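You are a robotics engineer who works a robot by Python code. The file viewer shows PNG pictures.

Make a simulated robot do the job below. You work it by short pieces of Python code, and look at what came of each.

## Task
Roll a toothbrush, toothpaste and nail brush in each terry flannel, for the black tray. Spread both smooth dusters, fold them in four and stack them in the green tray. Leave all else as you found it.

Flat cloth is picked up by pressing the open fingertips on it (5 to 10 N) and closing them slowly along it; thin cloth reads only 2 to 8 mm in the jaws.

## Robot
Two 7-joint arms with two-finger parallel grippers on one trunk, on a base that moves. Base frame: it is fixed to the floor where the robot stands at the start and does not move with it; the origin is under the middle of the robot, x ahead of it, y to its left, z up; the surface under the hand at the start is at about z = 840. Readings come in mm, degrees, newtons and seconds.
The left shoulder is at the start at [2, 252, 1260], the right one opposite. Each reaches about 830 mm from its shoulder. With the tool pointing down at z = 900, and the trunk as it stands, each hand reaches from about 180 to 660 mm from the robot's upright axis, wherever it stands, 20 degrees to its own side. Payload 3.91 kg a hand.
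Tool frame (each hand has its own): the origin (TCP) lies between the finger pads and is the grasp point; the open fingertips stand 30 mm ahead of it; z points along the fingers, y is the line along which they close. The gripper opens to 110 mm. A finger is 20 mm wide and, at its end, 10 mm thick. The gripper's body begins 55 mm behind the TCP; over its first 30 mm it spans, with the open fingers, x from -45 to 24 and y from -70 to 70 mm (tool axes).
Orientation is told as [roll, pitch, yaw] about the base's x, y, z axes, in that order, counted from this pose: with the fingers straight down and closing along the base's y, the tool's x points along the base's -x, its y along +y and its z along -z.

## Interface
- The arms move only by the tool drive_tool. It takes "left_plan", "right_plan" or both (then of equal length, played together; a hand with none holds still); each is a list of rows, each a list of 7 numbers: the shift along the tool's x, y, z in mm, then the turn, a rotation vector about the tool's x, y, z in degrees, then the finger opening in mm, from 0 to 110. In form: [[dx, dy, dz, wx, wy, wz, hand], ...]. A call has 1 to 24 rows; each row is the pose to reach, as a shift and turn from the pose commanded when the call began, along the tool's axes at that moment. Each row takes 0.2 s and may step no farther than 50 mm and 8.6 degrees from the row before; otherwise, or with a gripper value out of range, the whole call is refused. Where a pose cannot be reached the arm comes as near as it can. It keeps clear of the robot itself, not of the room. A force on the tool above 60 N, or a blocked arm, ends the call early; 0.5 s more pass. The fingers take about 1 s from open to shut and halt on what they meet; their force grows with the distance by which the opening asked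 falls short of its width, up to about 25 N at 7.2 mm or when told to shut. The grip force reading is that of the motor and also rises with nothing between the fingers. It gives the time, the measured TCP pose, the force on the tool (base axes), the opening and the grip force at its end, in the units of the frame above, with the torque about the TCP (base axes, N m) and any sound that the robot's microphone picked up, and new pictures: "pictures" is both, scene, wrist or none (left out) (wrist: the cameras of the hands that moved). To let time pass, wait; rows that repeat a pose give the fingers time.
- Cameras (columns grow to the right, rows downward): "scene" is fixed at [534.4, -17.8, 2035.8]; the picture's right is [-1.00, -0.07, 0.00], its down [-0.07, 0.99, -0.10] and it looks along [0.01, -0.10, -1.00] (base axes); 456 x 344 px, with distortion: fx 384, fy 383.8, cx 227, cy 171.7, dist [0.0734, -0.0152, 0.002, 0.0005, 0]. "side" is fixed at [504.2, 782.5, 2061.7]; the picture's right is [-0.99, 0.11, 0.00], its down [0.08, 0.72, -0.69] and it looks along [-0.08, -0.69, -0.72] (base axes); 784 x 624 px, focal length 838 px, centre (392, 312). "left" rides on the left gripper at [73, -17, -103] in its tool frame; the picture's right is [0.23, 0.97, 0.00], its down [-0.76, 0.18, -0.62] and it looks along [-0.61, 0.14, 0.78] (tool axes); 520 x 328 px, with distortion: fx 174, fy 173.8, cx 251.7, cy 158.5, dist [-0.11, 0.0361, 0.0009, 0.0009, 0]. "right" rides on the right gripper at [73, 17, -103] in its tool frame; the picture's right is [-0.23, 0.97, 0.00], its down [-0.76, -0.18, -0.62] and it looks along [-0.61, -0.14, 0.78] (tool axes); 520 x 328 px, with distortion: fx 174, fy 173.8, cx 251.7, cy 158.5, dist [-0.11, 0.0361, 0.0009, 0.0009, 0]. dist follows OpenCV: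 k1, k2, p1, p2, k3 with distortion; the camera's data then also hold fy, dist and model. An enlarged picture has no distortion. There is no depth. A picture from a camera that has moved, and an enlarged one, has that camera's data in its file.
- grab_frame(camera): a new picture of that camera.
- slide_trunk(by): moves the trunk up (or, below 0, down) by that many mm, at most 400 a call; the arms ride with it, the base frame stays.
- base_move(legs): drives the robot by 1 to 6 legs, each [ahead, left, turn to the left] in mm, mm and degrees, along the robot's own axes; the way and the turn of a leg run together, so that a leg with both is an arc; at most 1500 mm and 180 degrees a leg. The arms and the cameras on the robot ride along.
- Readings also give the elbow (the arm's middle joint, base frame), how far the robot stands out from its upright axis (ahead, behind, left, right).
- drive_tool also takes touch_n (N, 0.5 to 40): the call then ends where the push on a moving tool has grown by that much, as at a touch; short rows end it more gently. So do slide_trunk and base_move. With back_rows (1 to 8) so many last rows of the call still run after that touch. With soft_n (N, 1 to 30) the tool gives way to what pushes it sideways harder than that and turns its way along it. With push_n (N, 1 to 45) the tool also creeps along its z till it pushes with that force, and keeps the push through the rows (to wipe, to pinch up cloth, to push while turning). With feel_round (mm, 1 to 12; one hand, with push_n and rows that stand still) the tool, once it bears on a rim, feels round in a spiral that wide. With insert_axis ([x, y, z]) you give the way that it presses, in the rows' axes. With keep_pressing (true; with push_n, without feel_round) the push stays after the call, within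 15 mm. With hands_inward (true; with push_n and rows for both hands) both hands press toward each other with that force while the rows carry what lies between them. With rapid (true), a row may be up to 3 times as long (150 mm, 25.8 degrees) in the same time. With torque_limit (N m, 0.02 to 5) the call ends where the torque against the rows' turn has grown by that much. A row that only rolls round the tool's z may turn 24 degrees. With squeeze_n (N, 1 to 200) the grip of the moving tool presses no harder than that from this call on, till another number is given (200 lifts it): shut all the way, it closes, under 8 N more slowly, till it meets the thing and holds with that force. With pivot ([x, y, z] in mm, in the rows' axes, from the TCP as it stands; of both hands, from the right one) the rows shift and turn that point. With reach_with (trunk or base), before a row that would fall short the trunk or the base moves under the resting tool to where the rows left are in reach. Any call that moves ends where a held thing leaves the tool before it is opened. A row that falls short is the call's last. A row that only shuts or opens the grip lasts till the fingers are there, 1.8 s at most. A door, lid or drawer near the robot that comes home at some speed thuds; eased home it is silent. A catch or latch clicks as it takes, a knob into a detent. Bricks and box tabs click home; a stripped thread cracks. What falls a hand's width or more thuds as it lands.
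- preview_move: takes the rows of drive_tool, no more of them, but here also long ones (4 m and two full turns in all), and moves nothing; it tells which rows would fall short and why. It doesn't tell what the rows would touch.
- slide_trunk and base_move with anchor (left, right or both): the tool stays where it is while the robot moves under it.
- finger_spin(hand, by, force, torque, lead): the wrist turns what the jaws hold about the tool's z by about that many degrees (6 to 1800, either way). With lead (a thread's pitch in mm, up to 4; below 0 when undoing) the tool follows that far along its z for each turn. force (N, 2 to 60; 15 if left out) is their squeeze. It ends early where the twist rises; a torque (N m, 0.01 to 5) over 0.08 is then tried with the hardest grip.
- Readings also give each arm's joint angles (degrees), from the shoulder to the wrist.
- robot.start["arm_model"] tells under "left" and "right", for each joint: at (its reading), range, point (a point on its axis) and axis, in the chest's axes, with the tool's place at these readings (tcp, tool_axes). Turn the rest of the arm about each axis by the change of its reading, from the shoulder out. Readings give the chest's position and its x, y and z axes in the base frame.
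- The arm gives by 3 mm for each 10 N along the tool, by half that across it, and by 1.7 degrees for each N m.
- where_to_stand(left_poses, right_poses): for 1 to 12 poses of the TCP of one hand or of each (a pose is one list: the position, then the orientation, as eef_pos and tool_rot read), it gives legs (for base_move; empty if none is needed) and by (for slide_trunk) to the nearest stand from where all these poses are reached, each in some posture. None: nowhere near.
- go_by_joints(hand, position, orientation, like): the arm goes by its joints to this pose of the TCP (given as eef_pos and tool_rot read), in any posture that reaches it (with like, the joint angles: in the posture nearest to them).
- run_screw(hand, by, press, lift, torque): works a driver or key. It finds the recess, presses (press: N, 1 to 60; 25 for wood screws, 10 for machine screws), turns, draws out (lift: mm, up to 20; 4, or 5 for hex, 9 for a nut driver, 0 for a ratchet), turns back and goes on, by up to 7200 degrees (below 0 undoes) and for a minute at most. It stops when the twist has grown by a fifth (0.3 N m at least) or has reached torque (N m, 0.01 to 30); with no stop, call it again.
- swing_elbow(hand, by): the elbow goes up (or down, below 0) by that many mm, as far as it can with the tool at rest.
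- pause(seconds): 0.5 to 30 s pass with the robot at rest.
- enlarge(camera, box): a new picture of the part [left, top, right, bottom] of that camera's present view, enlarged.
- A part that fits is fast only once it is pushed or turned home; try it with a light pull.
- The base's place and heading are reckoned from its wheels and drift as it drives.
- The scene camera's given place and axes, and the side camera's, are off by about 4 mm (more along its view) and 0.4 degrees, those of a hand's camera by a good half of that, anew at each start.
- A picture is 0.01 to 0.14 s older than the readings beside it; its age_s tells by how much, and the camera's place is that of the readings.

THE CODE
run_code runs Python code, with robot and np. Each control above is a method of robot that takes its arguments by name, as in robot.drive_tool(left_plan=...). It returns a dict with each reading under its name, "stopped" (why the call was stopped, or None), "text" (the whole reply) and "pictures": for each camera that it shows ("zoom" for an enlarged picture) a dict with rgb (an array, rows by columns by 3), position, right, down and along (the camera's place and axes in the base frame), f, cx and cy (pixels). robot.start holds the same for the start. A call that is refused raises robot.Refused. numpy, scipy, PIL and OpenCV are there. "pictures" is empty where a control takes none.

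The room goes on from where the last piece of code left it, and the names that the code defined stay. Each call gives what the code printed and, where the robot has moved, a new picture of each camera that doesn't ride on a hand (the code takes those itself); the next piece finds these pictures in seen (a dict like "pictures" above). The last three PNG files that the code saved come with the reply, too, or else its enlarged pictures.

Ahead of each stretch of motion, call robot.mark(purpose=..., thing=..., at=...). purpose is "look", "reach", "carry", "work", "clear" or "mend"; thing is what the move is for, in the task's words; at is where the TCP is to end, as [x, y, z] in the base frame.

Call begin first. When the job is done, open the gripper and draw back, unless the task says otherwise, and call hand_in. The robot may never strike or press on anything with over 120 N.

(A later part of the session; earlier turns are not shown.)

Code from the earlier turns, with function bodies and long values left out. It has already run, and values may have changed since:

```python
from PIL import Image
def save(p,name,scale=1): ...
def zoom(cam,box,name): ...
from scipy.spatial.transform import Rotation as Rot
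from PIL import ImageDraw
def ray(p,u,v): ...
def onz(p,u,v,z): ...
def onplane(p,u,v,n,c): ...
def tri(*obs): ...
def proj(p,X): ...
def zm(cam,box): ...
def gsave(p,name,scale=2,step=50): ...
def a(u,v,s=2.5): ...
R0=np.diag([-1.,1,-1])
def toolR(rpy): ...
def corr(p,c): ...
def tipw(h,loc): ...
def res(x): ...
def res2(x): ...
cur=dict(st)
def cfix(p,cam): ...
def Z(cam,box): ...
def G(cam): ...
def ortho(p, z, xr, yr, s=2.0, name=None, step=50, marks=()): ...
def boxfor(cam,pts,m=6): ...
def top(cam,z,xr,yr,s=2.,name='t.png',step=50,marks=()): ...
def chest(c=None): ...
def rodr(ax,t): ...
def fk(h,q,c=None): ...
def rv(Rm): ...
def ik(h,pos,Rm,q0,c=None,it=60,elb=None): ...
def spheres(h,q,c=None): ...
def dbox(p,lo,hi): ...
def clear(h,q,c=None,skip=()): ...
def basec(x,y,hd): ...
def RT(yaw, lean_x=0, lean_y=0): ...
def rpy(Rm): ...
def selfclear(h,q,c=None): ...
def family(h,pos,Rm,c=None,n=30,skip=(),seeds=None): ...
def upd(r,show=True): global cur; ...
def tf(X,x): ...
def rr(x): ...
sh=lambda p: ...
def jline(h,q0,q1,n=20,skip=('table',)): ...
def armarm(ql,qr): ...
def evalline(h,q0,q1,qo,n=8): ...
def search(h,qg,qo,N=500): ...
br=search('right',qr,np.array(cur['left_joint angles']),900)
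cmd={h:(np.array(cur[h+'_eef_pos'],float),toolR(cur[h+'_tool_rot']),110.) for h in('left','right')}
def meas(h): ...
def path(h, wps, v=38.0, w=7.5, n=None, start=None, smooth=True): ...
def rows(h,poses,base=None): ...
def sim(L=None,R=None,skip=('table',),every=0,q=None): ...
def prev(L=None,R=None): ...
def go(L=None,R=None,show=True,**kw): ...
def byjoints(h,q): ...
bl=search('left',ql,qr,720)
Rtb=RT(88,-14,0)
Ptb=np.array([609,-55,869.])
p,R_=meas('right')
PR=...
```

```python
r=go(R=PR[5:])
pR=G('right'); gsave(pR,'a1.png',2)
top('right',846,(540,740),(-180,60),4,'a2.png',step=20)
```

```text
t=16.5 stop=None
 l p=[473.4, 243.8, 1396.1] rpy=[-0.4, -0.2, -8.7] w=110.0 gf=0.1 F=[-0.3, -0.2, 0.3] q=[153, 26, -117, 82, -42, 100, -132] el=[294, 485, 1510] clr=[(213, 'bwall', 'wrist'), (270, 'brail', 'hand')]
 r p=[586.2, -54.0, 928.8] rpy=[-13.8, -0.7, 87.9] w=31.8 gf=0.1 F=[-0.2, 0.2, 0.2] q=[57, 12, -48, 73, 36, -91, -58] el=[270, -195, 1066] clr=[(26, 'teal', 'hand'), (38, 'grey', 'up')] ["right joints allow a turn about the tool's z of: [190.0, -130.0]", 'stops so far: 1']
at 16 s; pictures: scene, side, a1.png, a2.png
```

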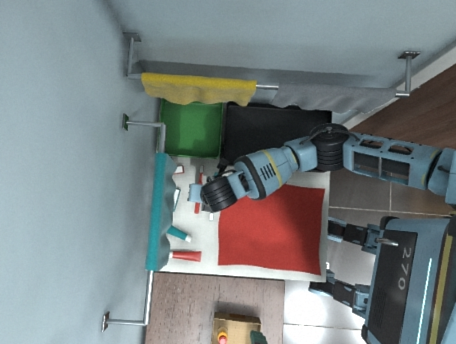

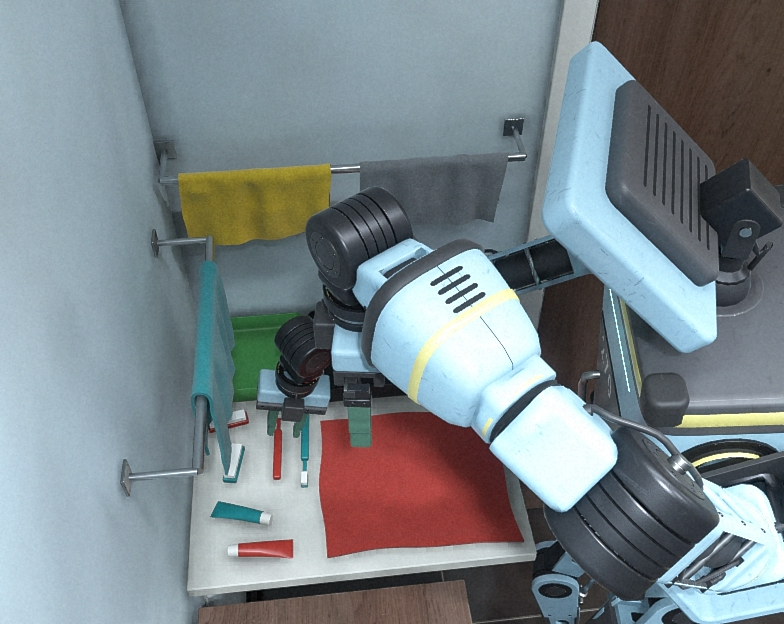

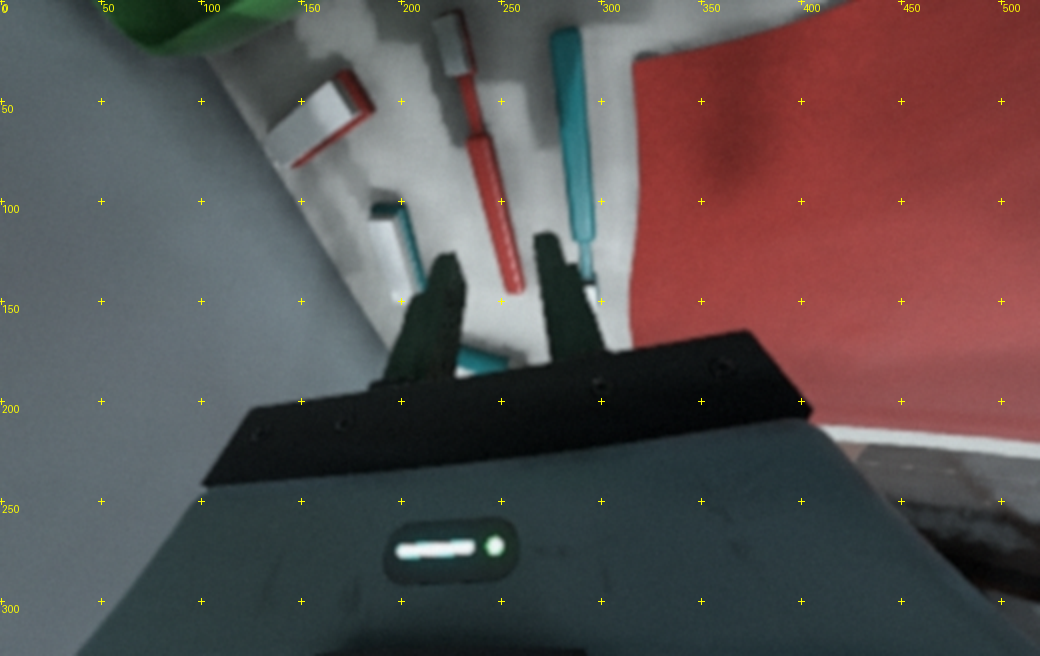

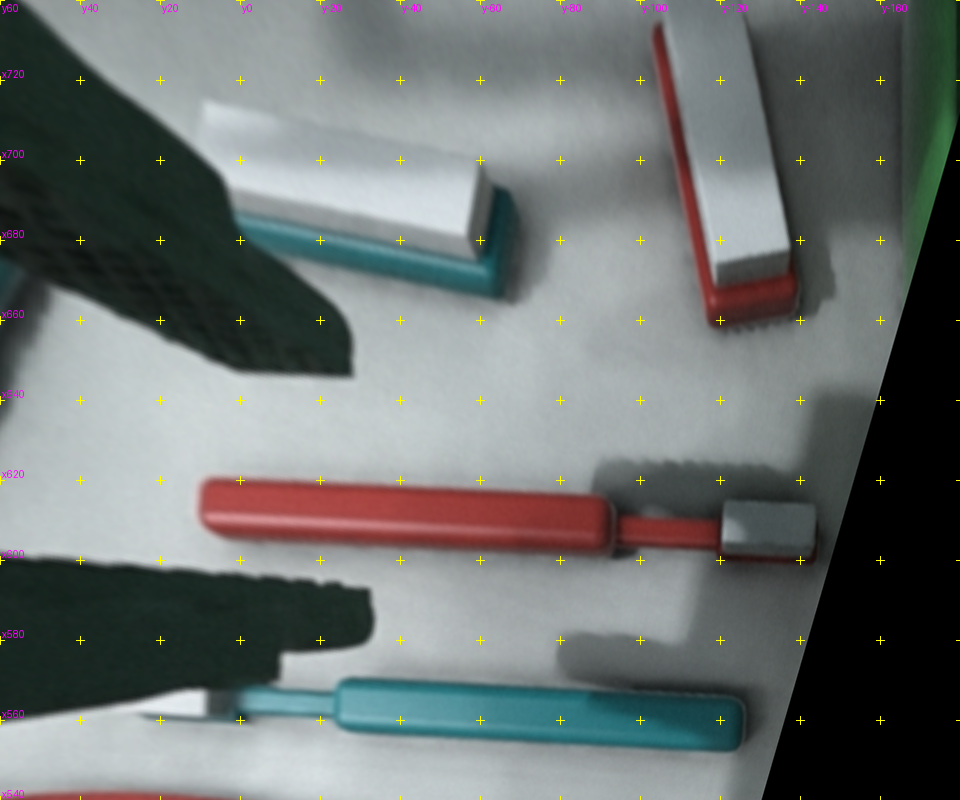

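```python
print('corner',onz(pR,*a(634,59,2),841),onz(pR,*a(634,59,2),845))
def tip2tcp(tip,R_): return np.array(tip,float)-R_[:,2]*30
Rtb=RT(88,-10,0)
r=go(R=path('right',[(tip2tcp([608,-55,857],Rtb),Rtb,26)],v=25),show=False)
r=go(R=path('right',[(tip2tcp([610.5,-55,837],Rtb),Rtb,26)],v=4),touch_n=3)
p,R_=meas('right'); print('tip',p+R_[:,2]*30)
gsave(Z('right',[170,50,330,170]),'a1.png',2)
```

```text
corner [ 532.00537827 -107.62973005  841.        ] [ 532.21881459 -107.99593958  845.        ]
t=19.7 stop=stopped in row 6 (right hand): the force on the tool changed by as much as was asked; the commanded pose now lies on the row's line, as far along as the tool got
 l p=[473.1, 243.7, 1396.1] rpy=[-0.4, -0.2, -8.7] w=110.0 gf=0.1 F=[-0.3, -0.1, 0.5] q=[153, 26, -117, 82, -42, 100, -132] el=[294, 485, 1510] clr=[(213, 'bwall', 'wrist'), (270, 'brail', 'hand')]
 r p=[603.7, -54.9, 872.5] rpy=[-10.0, -0.3, 87.9] w=25.5 gf=0.1 F=[0.1, 0.0, -0.1] q=[59, 7, -49, 55, 36, -83, -63] el=[282, -164, 1071] clr=[(6, 'teal', 'wrist'), (59, 'grey', 'up')] ["right joints allow a turn about the tool's z of: [240.0, -120.0]", 'stops so far: 1', "stopped in row 6 (right hand): the force on the tool changed by as much as was asked; the commanded pose now lies on the row's line, as far along as the tool got"]
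tip [608.91161514 -54.93630476 842.95617239]
at 20 s; pictures: scene, side, a1.png
```

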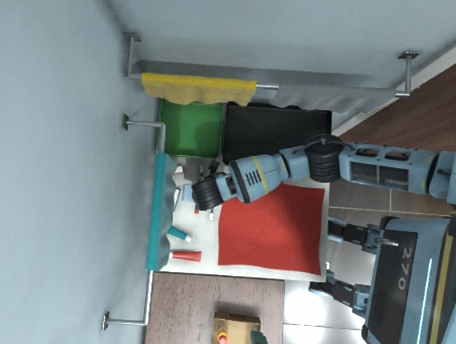

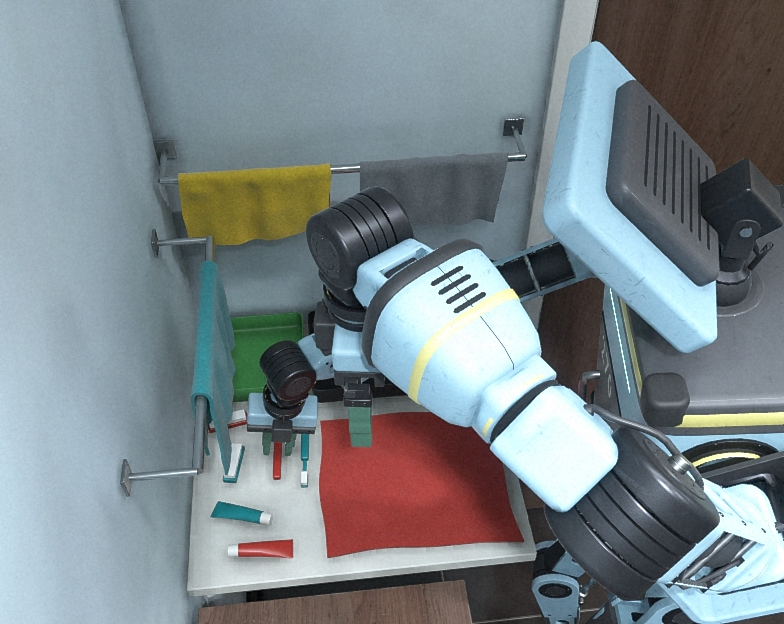

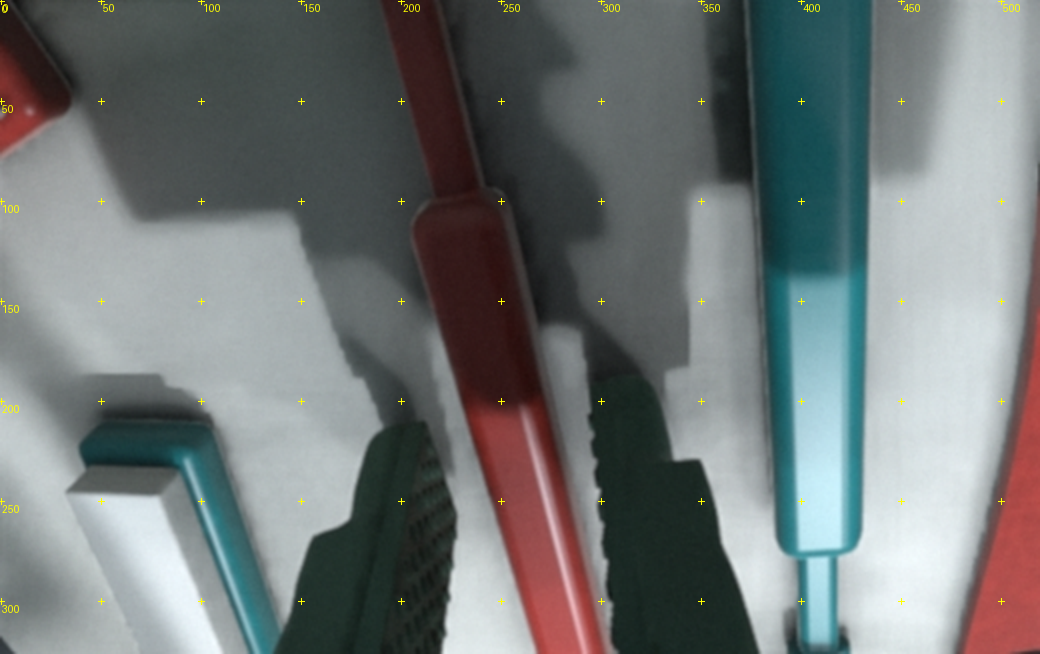

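```python
def hold(h,o,n=1,dz=0): 
    p,R_,_=cmd[h]; return [(p+[0,0,dz],R_,o)]*n
r=go(R=hold('right',0,1,0.5),squeeze_n=15)
if 8<r['right_width']<16:
    robot.mark(purpose='carry',thing='red toothbrush',at=[437,34,878])
    p,R_,_=cmd['right']; R2_=RT(90,-10,0)
    P=path('right',[(p+[-10,3,35],R_,0),(tip2tcp([470,25,880],R2_),R2_,0),(tip2tcp([442.5,34,858],R2_),R2_,0)],v=30)
    P+=path('right',[(tip2tcp([442.5,34,848.5],R2_),R2_,0)],v=5,start=P[-1])
    sim(R=P); r=go(R=P)
    top('side',846,(380,600),(-140,180),3,'a1.png',step=20)
```

```text
t=20.7 stop=None
 l p=[473.0, 243.6, 1396.2] rpy=[-0.4, -0.2, -8.7] w=110.0 gf=0.1 F=[-0.1, -0.2, 0.3] q=[153, 26, -117, 82, -42, 100, -132] el=[294, 485, 1510] clr=[(214, 'bwall', 'wrist'), (270, 'teal', 'hand')]
 r p=[603.8, -55.8, 874.0] rpy=[-10.0, -0.3, 87.8] w=13.2 gf=15.1 F=[0.1, -0.8, 2.0] q=[59, 7, -49, 56, 36, -83, -63] el=[282, -165, 1072] clr=[(6, 'teal', 'wrist'), (58, 'grey', 'up')] ["right joints allow a turn about the tool's z of: [240.0, -120.0]", 'stops so far: 1']
sim right {'c': (14, 'teal', 'wrist', 0), 's': 117, 'e': 0} [  41.   13.  -55.  100.   29. -101.  -41.] [ 202. -189.  998.]
sim arm-arm 324
t=23.7 stop=None
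 l p=[473.1, 243.8, 1396.1] rpy=[-0.4, -0.2, -8.7] w=110.0 gf=0.2 F=[0.1, -0.3, 0.0] q=[153, 26, -117, 82, -42, 100, -132] el=[294, 485, 1510] clr=[(213, 'bwall', 'wrist'), (270, 'teal', 'hand')]
 r p=[437.0, 33.8, 879.1] rpy=[-9.7, -0.1, 90.1] w=13.2 gf=14.8 F=[0.4, 0.4, 1.3] q=[41, 14, -55, 100, 29, -101, -41] el=[202, -189, 998] clr=[(65, 'trays', 'up'), (80, 'grey', 'up')] ["right joints allow a turn about the tool's z of: [110.0, -160.0]", 'stops so far: 1']
at 24 s; pictures: scene, side, a1.png
```

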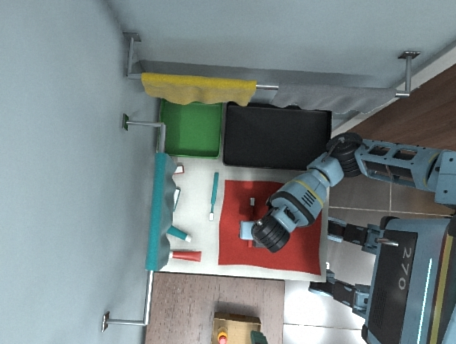

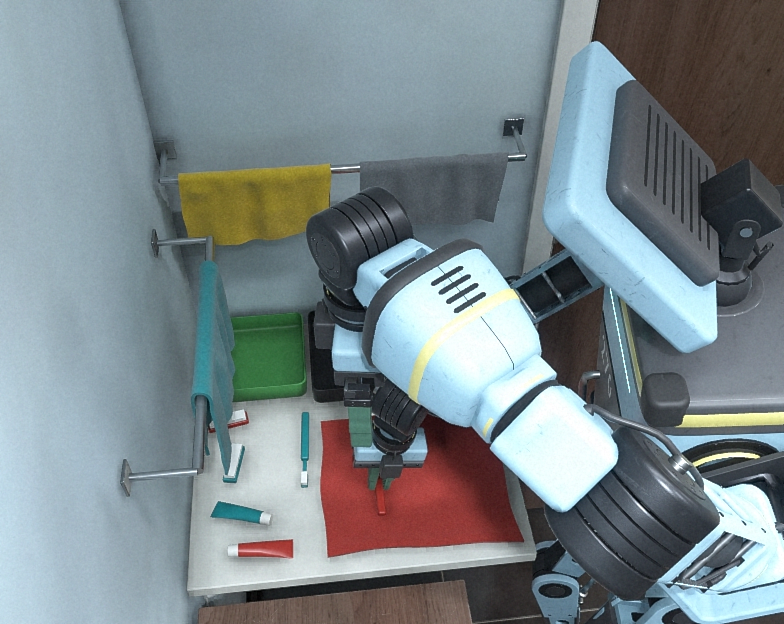

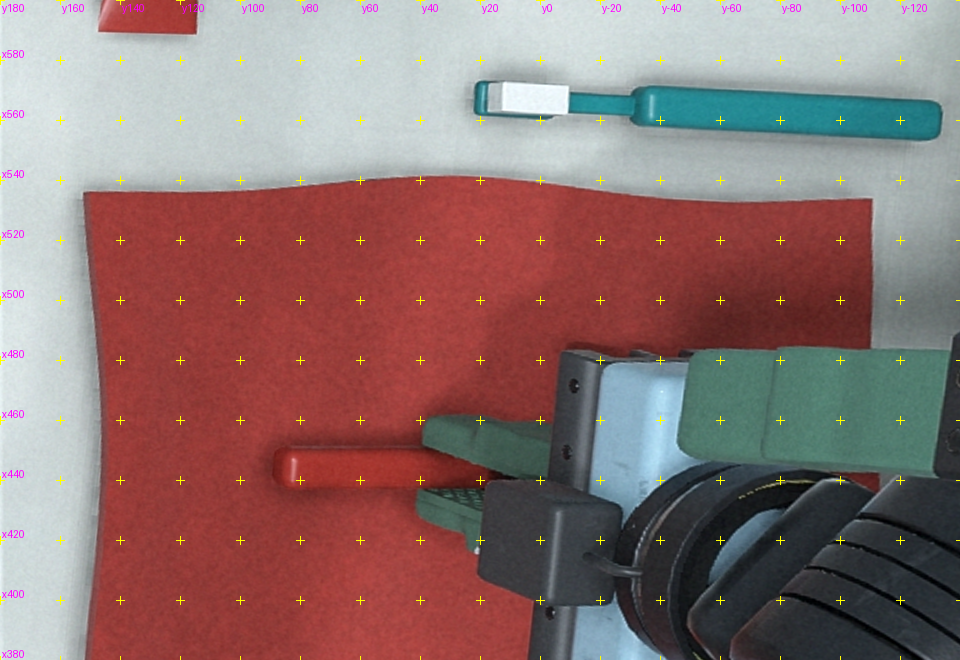

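```python
def RY(yaw,lean): return rodr([0,0,1],np.radians(yaw))@rodr([0,1,0],np.radians(lean))@R0
robot.mark(purpose='reach',thing='red nail brush',at=[669,-125,871])
p,R_,_=cmd['right']
P=[(p,R_,24),(p,R_,24)]
Rn=RY(10.5,-35); tipn=np.array([686,-122.5,847.])
P+=path('right',[(p+[0,0,35],R_,28),(tip2tcp([600,-110,900],Rn),Rn,44),(tip2tcp(tipn+[-35,-6,36],Rn),Rn,44)],start=P[-1])
q=sim(R=P); print(len(P))
P2=path('right',[(tip2tcp(tipn,Rn),Rn,44)],start=P[-1],v=20); sim(R=P2,q=q)
r=go(R=P)
gsave(G('right'),'a1.png',2)
top('right',859,(620,760),(-190,-50),5,'a2.png',step=20)
```

```text
sim right {'c': (46, 'teal', 'hand', 15), 's': 113, 'e': 0} [ 44.   9. -20.  72.  21. -70.  -3.] [ 224. -182. 1013.]
sim arm-arm 318
16
sim right {'c': (20, 'teal', 'wrist', 2), 's': 118, 'e': 0} [ 50.   5. -21.  54.  22. -59.  -7.] [ 254. -162. 1036.]
sim arm-arm 449
t=27.6 stop=None
 l p=[473.5, 243.7, 1395.9] rpy=[-0.4, -0.2, -8.7] w=110.0 gf=0.2 F=[-0.2, 0.0, 0.3] q=[153, 26, -117, 82, -42, 100, -132] el=[294, 485, 1510] clr=[(213, 'bwall', 'wrist'), (270, 'brail', 'hand')]
 r p=[634.1, -131.7, 907.6] rpy=[0.2, -34.8, 10.5] w=43.0 gf=0.0 F=[-0.2, 0.4, 0.0] q=[44, 9, -21, 72, 22, -70, -3] el=[225, -183, 1014] clr=[(45, 'teal', 'hand'), (55, 'trays', 'hand')] ["right joints allow a turn about the tool's z of: [120.0, -200.0]", 'stops so far: 1']
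at 28 s; pictures: scene, side, a1.png, a2.png
```

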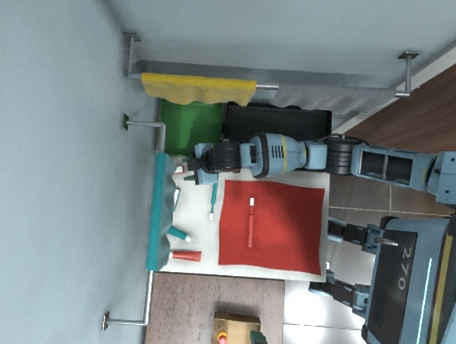

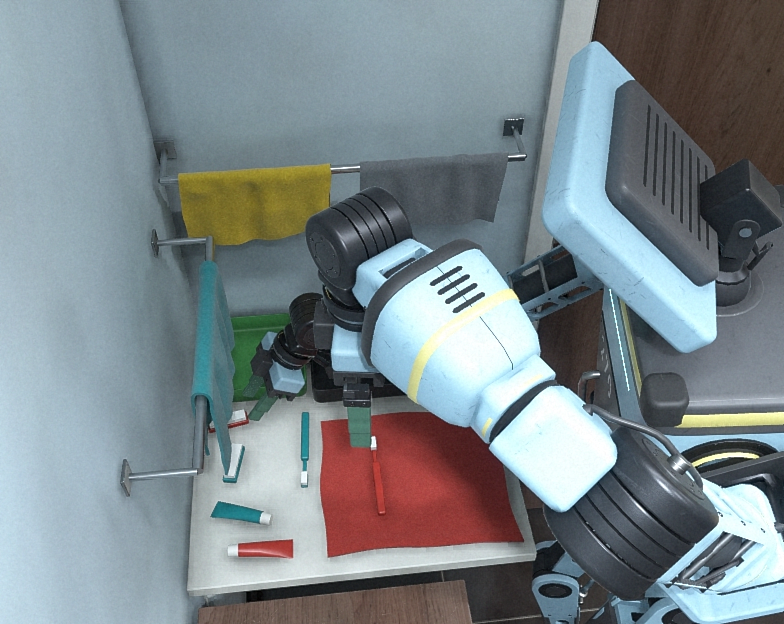

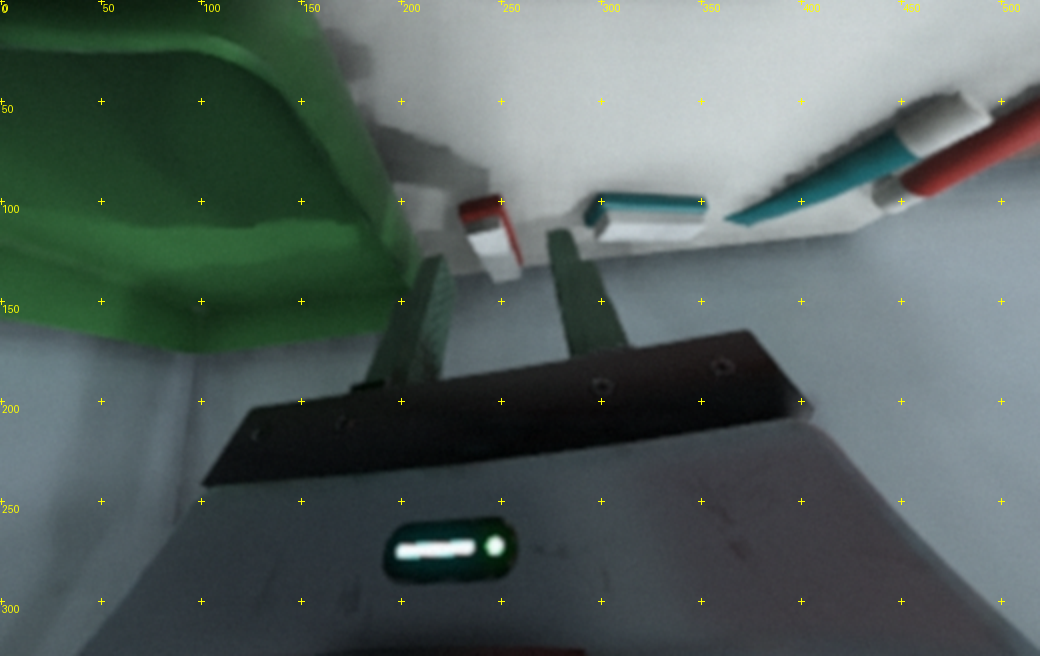

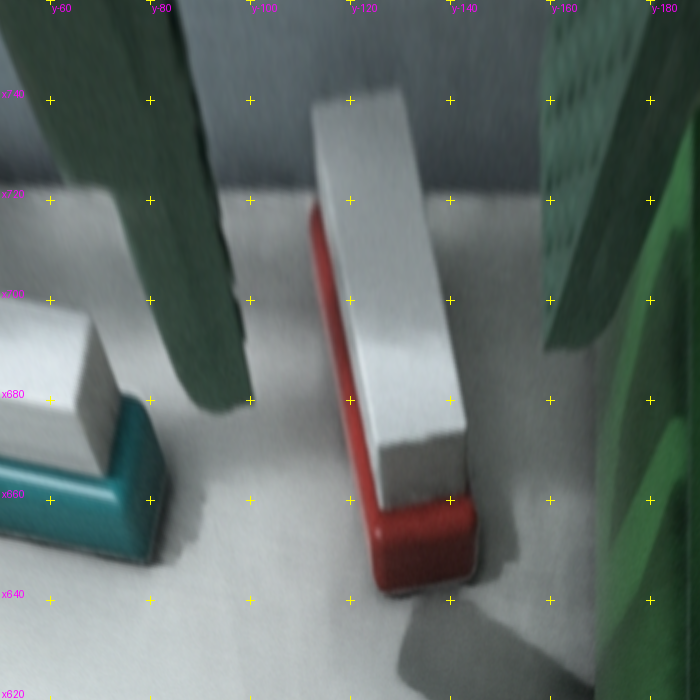

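```python
tipn=np.array([686,-129,847.5])
P=path('right',[(tip2tcp(tipn,Rn),Rn,44)],v=16); P+=[P[-1],(P[-1][0],Rn,0)]
r=go(R=P,show=False); r=go(R=hold('right',0,1))
print('tip',meas('right')[0]+meas('right')[1][:,2]*30)
gsave(Z('right',[170,50,330,170]),'a1.png',2)
top('scene',848,(380,600),(-140,180),3,'a2.png',step=20)
```

```text
t=30.5 stop=None
 l p=[473.2, 243.7, 1396.1] rpy=[-0.4, -0.2, -8.7] w=110.0 gf=0.0 F=[0.0, 0.0, 0.3] q=[153, 26, -117, 82, -42, 100, -132] el=[294, 485, 1510] clr=[(213, 'bwall', 'wrist'), (270, 'brail', 'hand')]
 r p=[669.4, -131.5, 872.2] rpy=[0.1, -34.8, 10.6] w=23.0 gf=14.3 F=[-0.2, 0.0, -0.1] q=[50, 6, -21, 54, 23, -59, -7] el=[254, -166, 1037] clr=[(21, 'teal', 'wrist'), (21, 'trays', 'hand')] ["right joints allow a turn about the tool's z of: [170.0, -190.0]", 'stops so far: 1']
tip [ 686.2195789  -128.2990325   847.56556125]
at 31 s; pictures: scene, side, a1.png, a2.png
```

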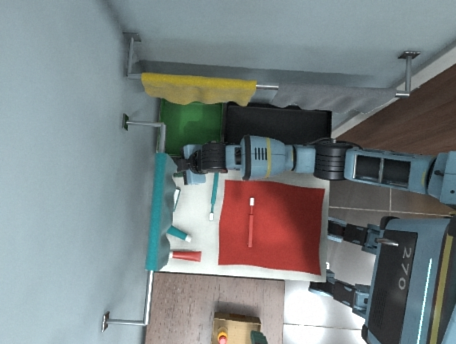

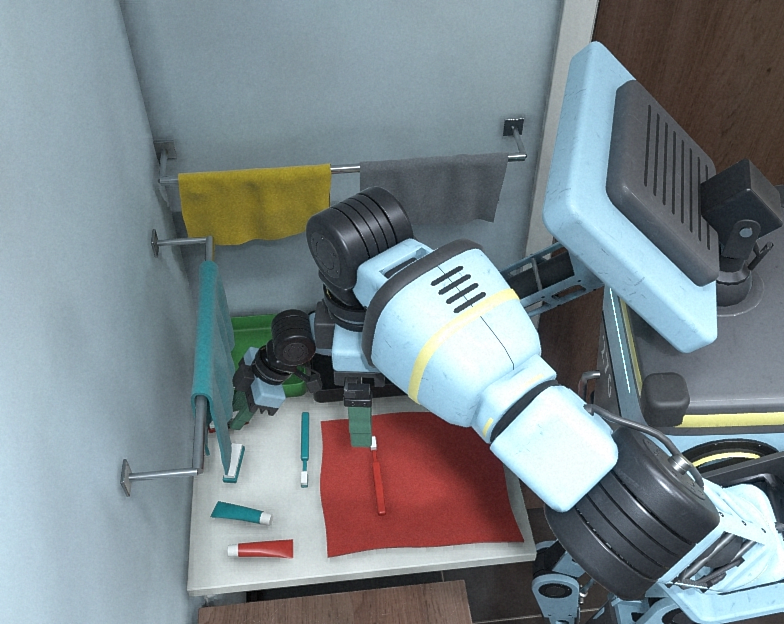

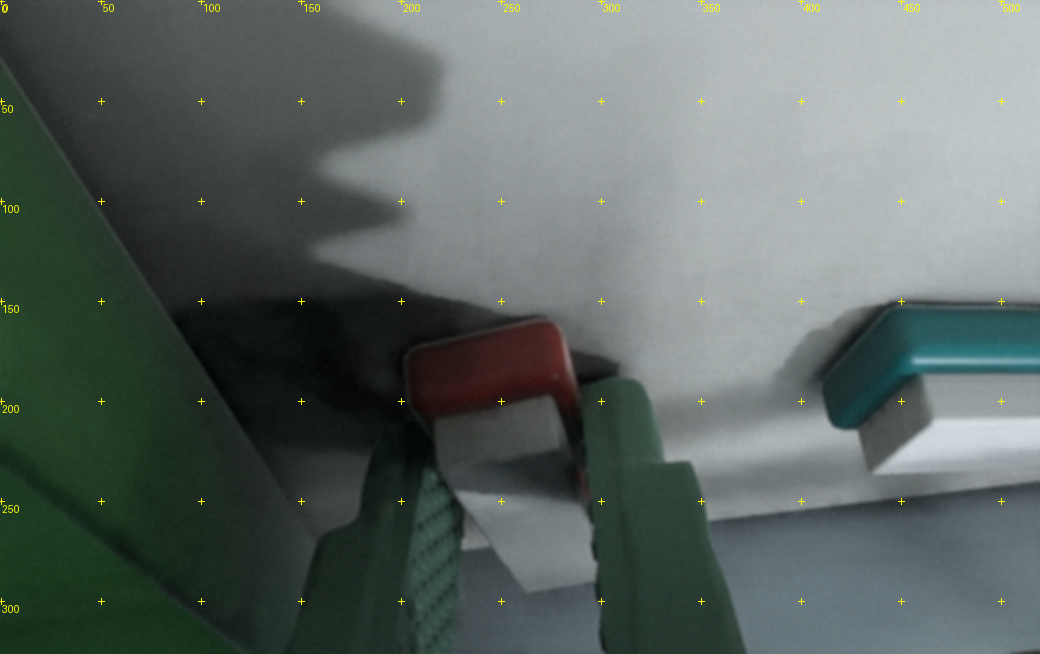

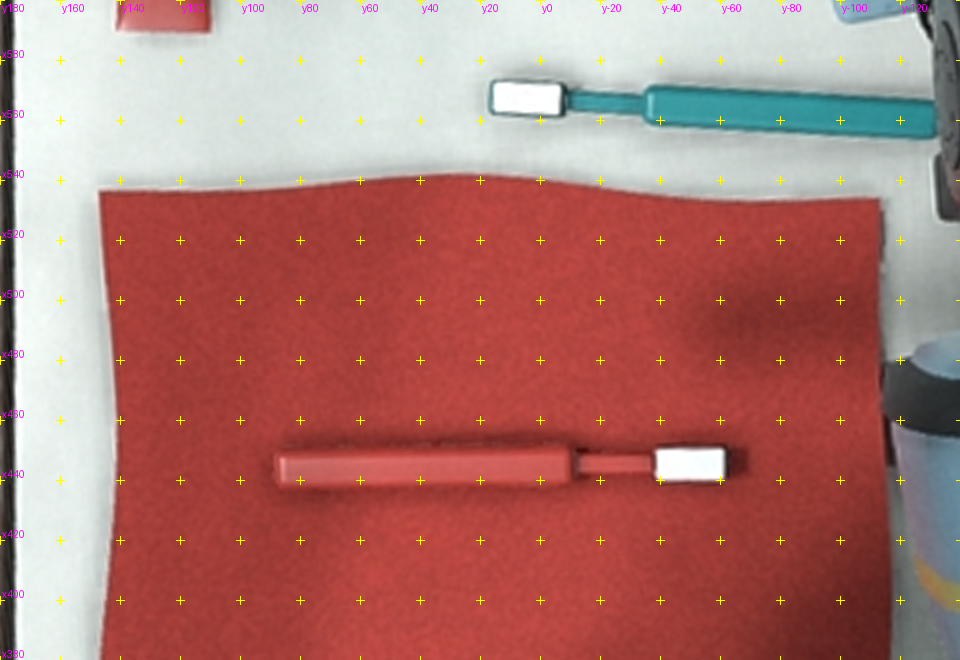

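```python
Rn2=RY(90,-35); tipd=np.array([423,59,860.])
robot.mark(purpose='carry',thing='red nail brush',at=tip2tcp(tipd,Rn2).round().tolist())
P=path('right',[(tip2tcp([665,-125,880],Rn),Rn,0),(tip2tcp([560,-50,900],RY(45,-35)),RY(45,-35),0),(tip2tcp([425,55,880],Rn2),Rn2,0)],v=34)
P+=path('right',[(tip2tcp(tipd,Rn2),Rn2,0)],v=7,start=P[-1])
sim(R=P); print(len(P)); prev(R=P)
r=go(R=P)
top('side',850,(380,600),(-140,180),3,'a1.png',step=20)
```

```text
sim right {'c': (34, 'teal', 'hand', 0), 's': 120, 'e': np.float64(0.1)} [ 32.  17. -37.  98.  59. -88. -56.] [ 156. -208.  976.]
sim arm-arm 401
15
preview: every row is in reach
t=33.9 stop=None
 l p=[472.7, 243.7, 1396.4] rpy=[-0.4, -0.2, -8.7] w=110.0 gf=0.0 F=[-0.1, -0.4, -0.2] q=[153, 26, -117, 82, -42, 100, -132] el=[294, 485, 1510] clr=[(214, 'bwall', 'wrist'), (270, 'teal', 'hand')]
 r p=[422.4, 41.5, 886.7] rpy=[0.3, -35.1, 89.7] w=23.0 gf=14.6 F=[-0.6, 0.2, 2.4] q=[32, 17, -37, 98, 59, -88, -55] el=[156, -208, 976] clr=[(57, 'trays', 'up'), (89, 'rwall', 'up')] ["right joints allow a turn about the tool's z of: [140.0, -120.0]", 'stops so far: 1']
at 34 s; pictures: scene, side, a1.png
```

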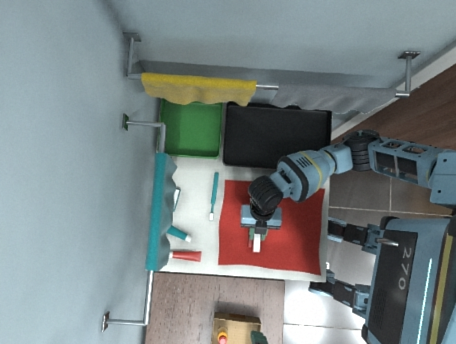

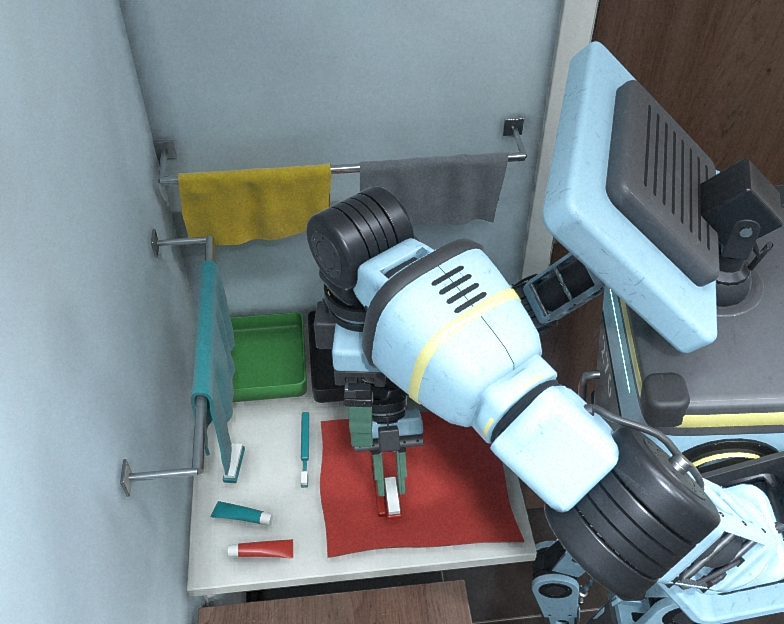

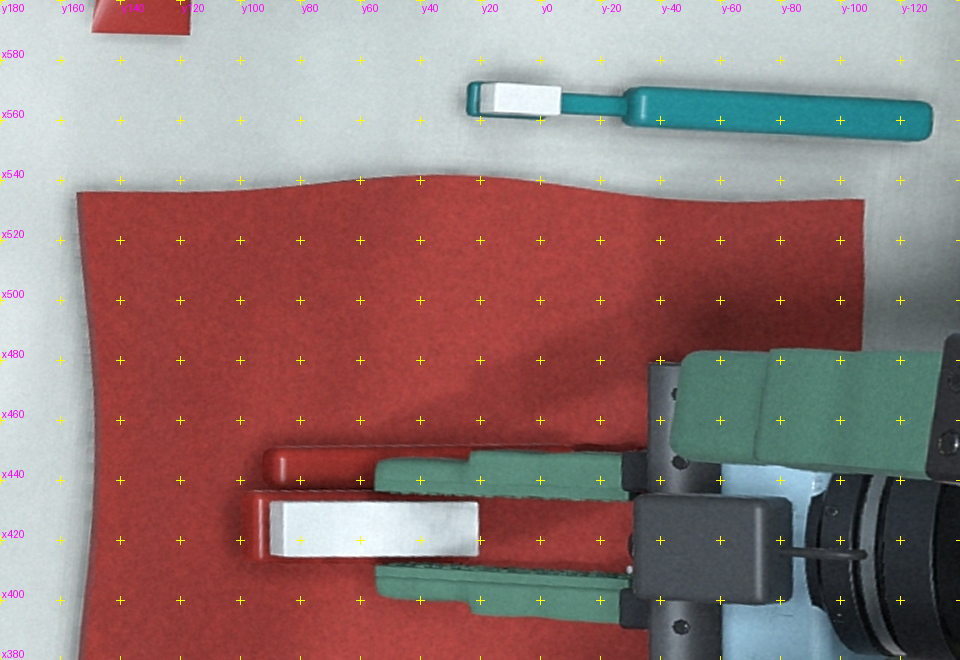

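```python
robot.mark(purpose='clear',thing='red nail brush',at=[528,-100,915])
p,R_,_=cmd['right']; P=[(p,R_,33),(p,R_,33)]
Rh=RT(90,0,-6)
P+=path('right',[(p+[0,-15,30],R_,36),(tip2tcp([528,-95,890],Rh),Rh,36)],start=P[-1])
sim(R=P); r=go(R=P)
qo=np.array(cur['right_joint angles'])
print(evalline('left',np.array(cur['left_joint angles']),bl[1],qo,16))
# neighbouring postures of the same goal
Pg,Rg,_=fk('left',bl[1])
for ez in(980,1054,1130,1200):
    q,e,er=ik('left',Pg[7],Rg,bl[1],elb=[300,556,ez],it=80); print(q.round(0),fk('left',q)[0][3].round(0),evalline('left',np.array(cur['left_joint angles']),q,qo,12))
top('scene',852,(380,600),(-140,180),3,'a2.png',step=20)
```

```text
sim right {'c': (15, 'grey', 'up', 7), 's': 121, 'e': 0} [  54.   20.  -44.   78.   49. -100.  -62.] [ 247. -235. 1060.]
sim arm-arm 390
t=36.3 stop=None
 l p=[473.0, 243.7, 1396.2] rpy=[-0.4, -0.2, -8.7] w=110.0 gf=0.0 F=[0.0, -0.4, 0.3] q=[153, 26, -117, 82, -42, 100, -132] el=[294, 485, 1510] clr=[(213, 'bwall', 'wrist'), (270, 'brail', 'hand')]
 r p=[528.7, -98.6, 920.1] rpy=[0.3, -6.4, 90.3] w=35.8 gf=0.1 F=[-0.2, 0.4, 0.0] q=[55, 20, -44, 77, 50, -100, -63] el=[248, -236, 1061] clr=[(13, 'grey', 'up'), (41, 'yellow', 'fore')] ["right joints allow a turn about the tool's z of: [250.0, -120.0]", 'stops so far: 1']
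(np.float64(156.1839465374958), 52, np.float64(528.096334468413))
[ 35.  36. -54. 118.   4. -36.  79.] [ 268.  541. 1018.] (np.float64(181.53411671333026), np.float64(49.666451943981656), np.float64(568.4435195517804))
[ 46.  40. -67. 118.  -5. -37.  96.] [ 299.  556. 1055.] (np.float64(155.1774372196234), 52, np.float64(527.069682534738))
[ 61.  43. -85. 118. -14. -39. 116.] [ 336.  562. 1107.] (np.float64(126.8974054609069), 44, np.float64(490.9077424363446))
[  77.   42. -104.  118.  -22.  -43.  135.] [ 369.  553. 1162.] (np.float64(104.71076907548549), 42, np.float64(469.4602271044314))
at 36 s; pictures: scene, side, a2.png
```

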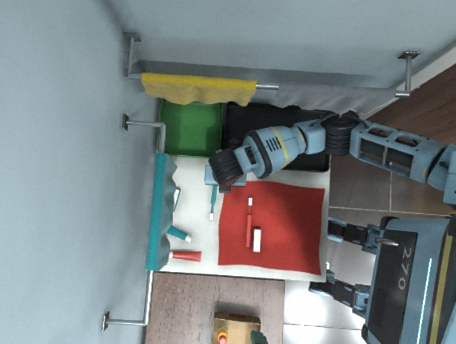

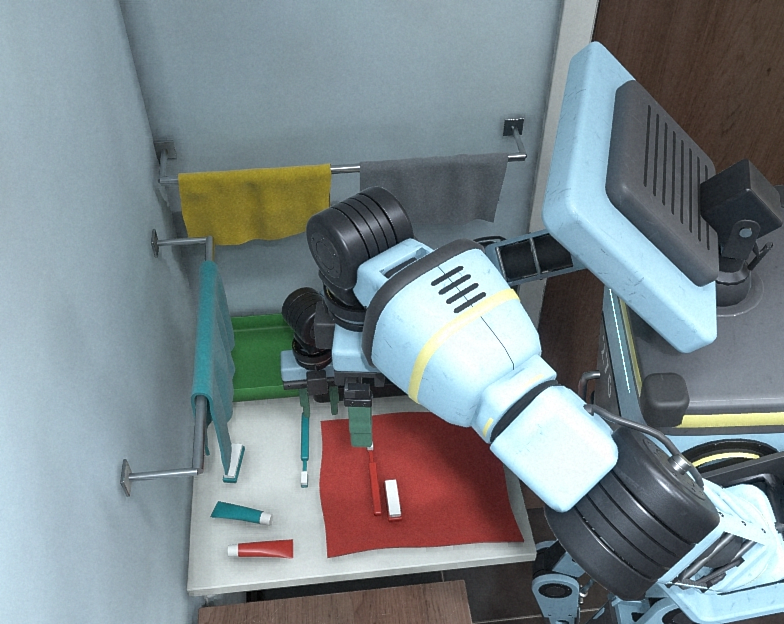

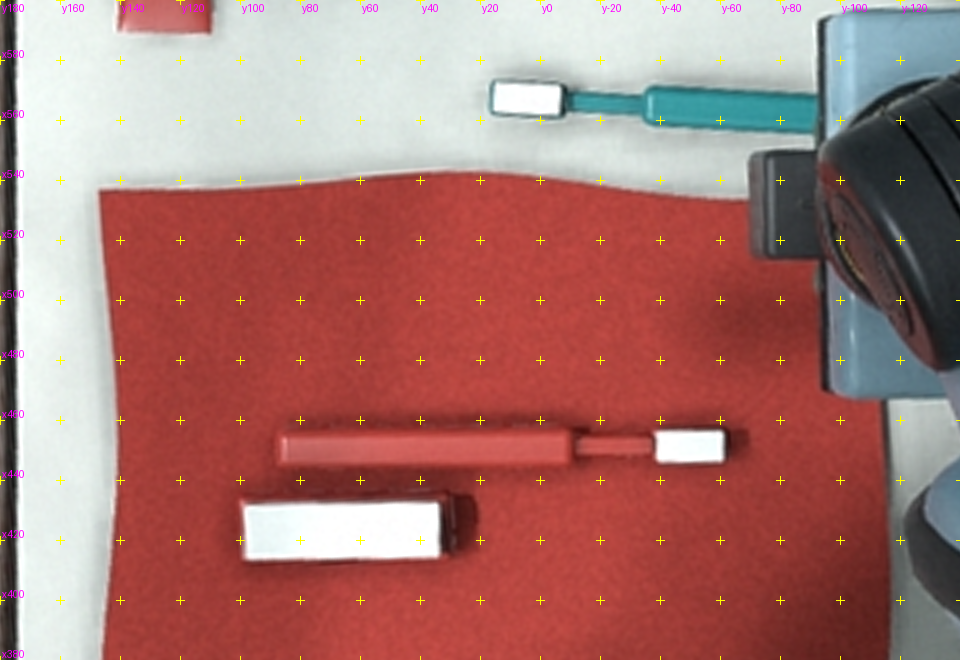

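```python
robot.mark(purpose='reach',thing='red toothpaste',at=[636,124,871])
r=byjoints('left',bl[1])
Rp=RY(0,-25); tipp=np.array([650,123,845.])
PL=path('left',[(tip2tcp(tipp+[-30,0,45],Rp),Rp,46)]); print(len(PL))
q=sim(L=PL); sim(L=path('left',[(tip2tcp(tipp,Rp),Rp,46)],start=PL[-1]),q=q)
```

```text
t=41.8 stop=None
 l p=[516.5, 128.7, 1012.9] rpy=[-66.0, -49.8, 24.8] w=110.0 gf=0.1 F=[-0.3, -0.2, 0.3] q=[43, 40, -64, 118, -4, -36, 93] el=[293, 554, 1048] clr=[(86, 'box', 'fore'), (146, 'teal', 'hand')]
 r p=[528.0, -98.8, 919.9] rpy=[0.2, -6.4, 90.3] w=35.8 gf=0.0 F=[0.1, -0.2, -0.4] q=[55, 20, -44, 77, 50, -100, -63] el=[247, -237, 1061] clr=[(13, 'grey', 'up'), (41, 'yellow', 'fore')] ['stops so far: 1']
8
sim left {'c': (46, 'teal', 'hand', 7), 's': 161, 'e': 0} [ 70.  14. -79.  77.  40. -79.  72.] [ 393.  400. 1115.]
sim arm-arm 108
sim left {'c': (20, 'teal', 'wrist', 1), 's': 147, 'e': 0} [ 68.  10. -79.  62.  39. -70.  67.] [ 387.  373. 1104.]
sim arm-arm 111
at 42 s; pictures: scene, side
```

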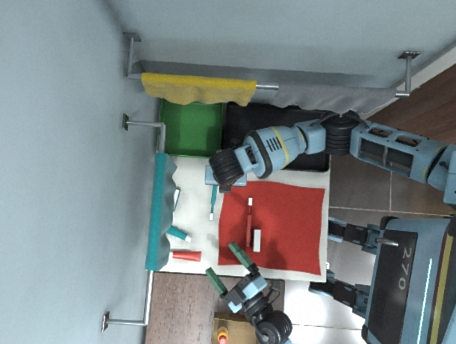

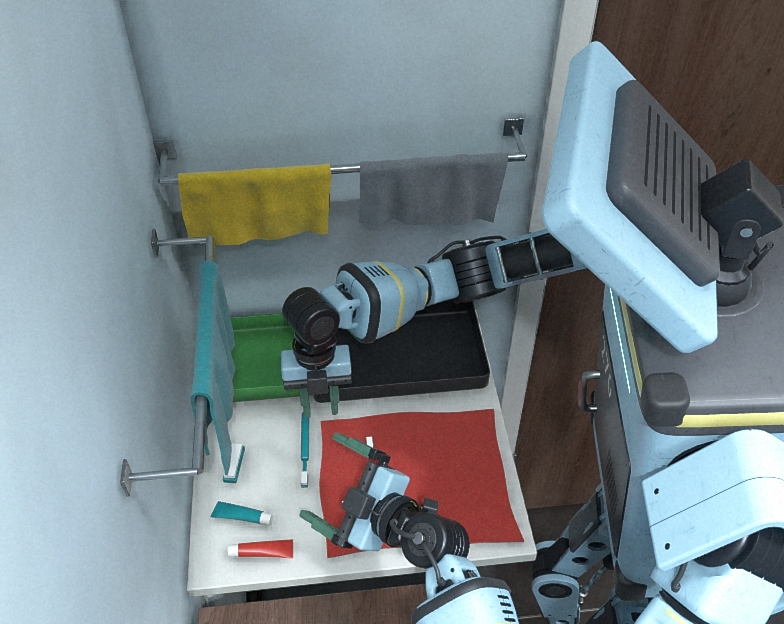

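```python
tipp=np.array([655,125,845.5])
PL=path('left',[(tip2tcp(tipp+[-25,0,38],Rp),Rp,42)])
r=go(L=PL)
gsave(G('left'),'a1.png',2)
top('left',849,(570,730),(40,180),5,'a2.png',step=20)
```

```text
t=43.9 stop=None
 l p=[616.9, 124.0, 910.7] rpy=[0.1, -24.9, -0.1] w=41.8 gf=0.1 F=[-0.2, -0.2, 0.5] q=[69, 14, -78, 74, 39, -78, 70] el=[391, 395, 1111] clr=[(38, 'teal', 'hand'), (110, 'brail', 'wrist')]
 r p=[528.2, -99.0, 920.0] rpy=[0.2, -6.4, 90.3] w=35.8 gf=0.0 F=[0.0, 0.0, -0.2] q=[55, 20, -44, 77, 50, -100, -63] el=[247, -237, 1061] clr=[(13, 'grey', 'up'), (41, 'yellow', 'fore')] ["left joints allow a turn about the tool's z of: [260.0, -140.0]", 'stops so far: 1']
at 44 s; pictures: scene, side, a1.png, a2.png
```

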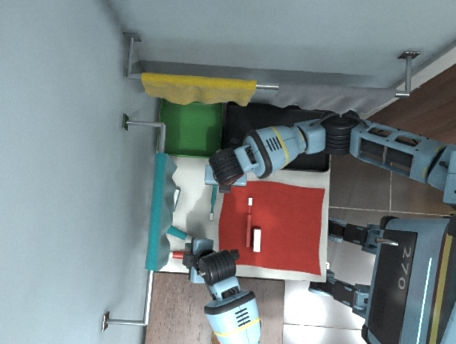

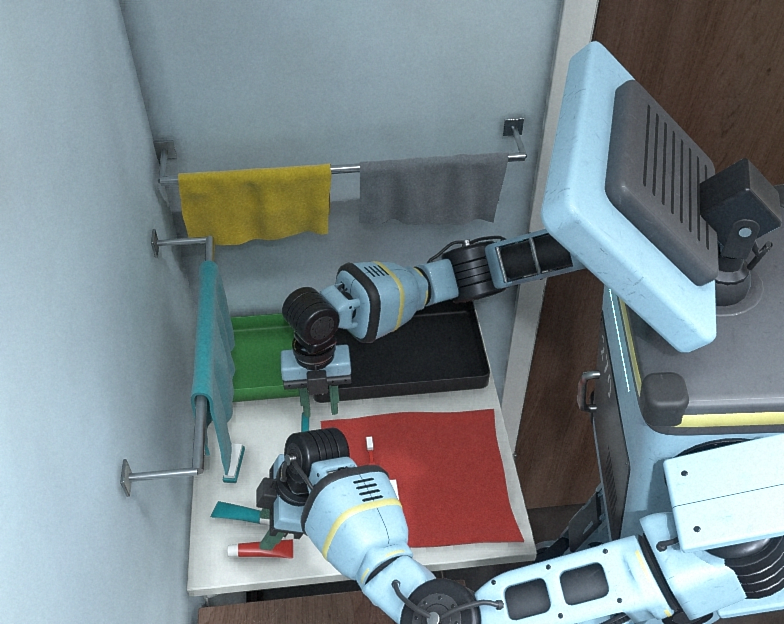

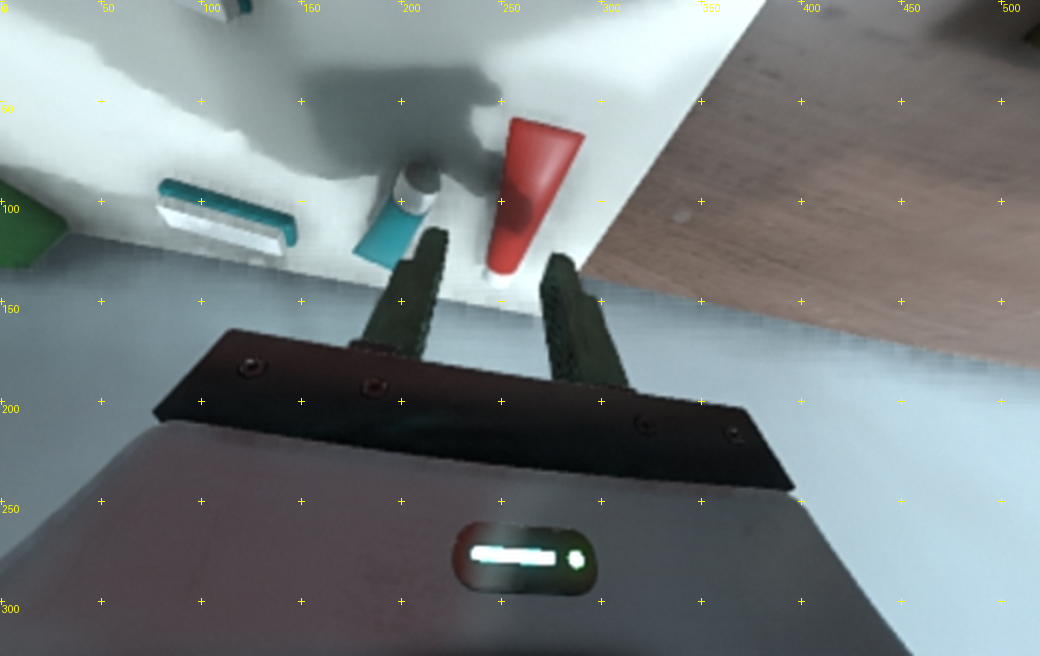

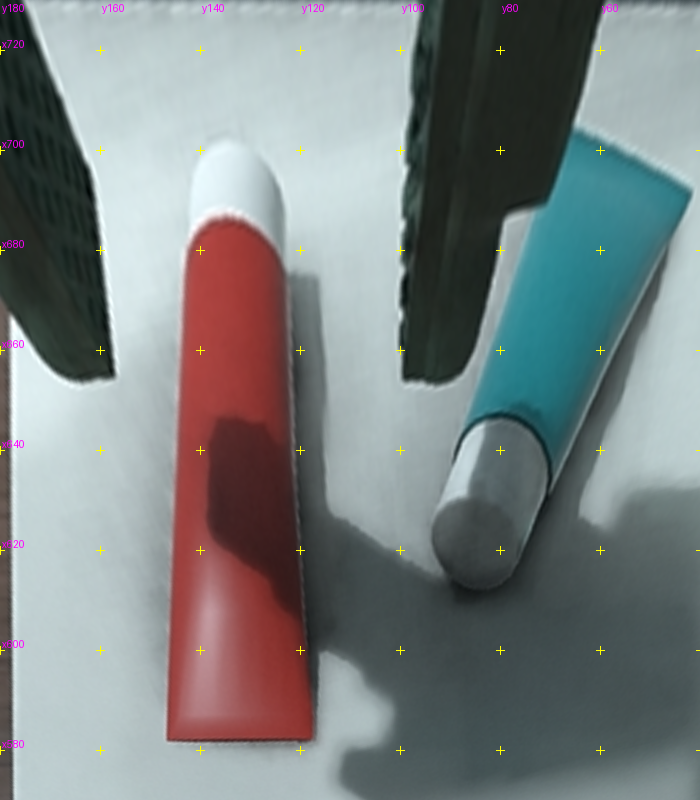

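```python
def fingerov(h,name,box=[190,80,320,170]):
    p=zm(h,box); T,R_=meas(h); w=cur[h+'_width']; sc=2
    I=Image.fromarray(p['rgb']); I=I.point(lambda v:min(255,int(255*(v/255)**0.6))).resize((I.width*sc,I.height*sc),Image.LANCZOS); d=ImageDraw.Draw(I)
    for q,col in((p,(255,0,0)),(cfix(p,h),(0,0,255))):
        for s in(1,-1):
            X=[T+R_@np.array(l) for l in([10,s*w/2,-20],[10,s*w/2,30],[-10,s*w/2,30],[-10,s*w/2,-20])]
            d.line([tuple(x) for x in (proj(q,X)+.5)*sc],fill=col)
            X=[T+R_@np.array(l) for l in([10,s*w/2,30],[10,s*(w/2+10),30],[10,s*(w/2+10),10])]
            d.line([tuple(x) for x in (proj(q,X)+.5)*sc],fill=col)
    I.save(name)
fingerov('left','a1.png'); fingerov('right','a2.png')
pS=Z('side',[240,490,330,575]); T,R_=meas('left'); w=cur['left_width']
I=Image.fromarray(pS['rgb']); d=ImageDraw.Draw(I)
for s in(1,-1):
    X=[T+R_@np.array(l) for l in([10,s*w/2+(10 if s>0 else 0),0],[10,s*w/2+(10 if s>0 else 0),30],[-10,s*w/2+(10 if s>0 else 0),30],[-10,s*w/2+(10 if s>0 else 0),0])]
    d.line([tuple(x) for x in proj(pS,X)],fill=(255,0,0))
I.save('a3.png')
```

```text
at 44 s; pictures: a1.png, a2.png, a3.png
```

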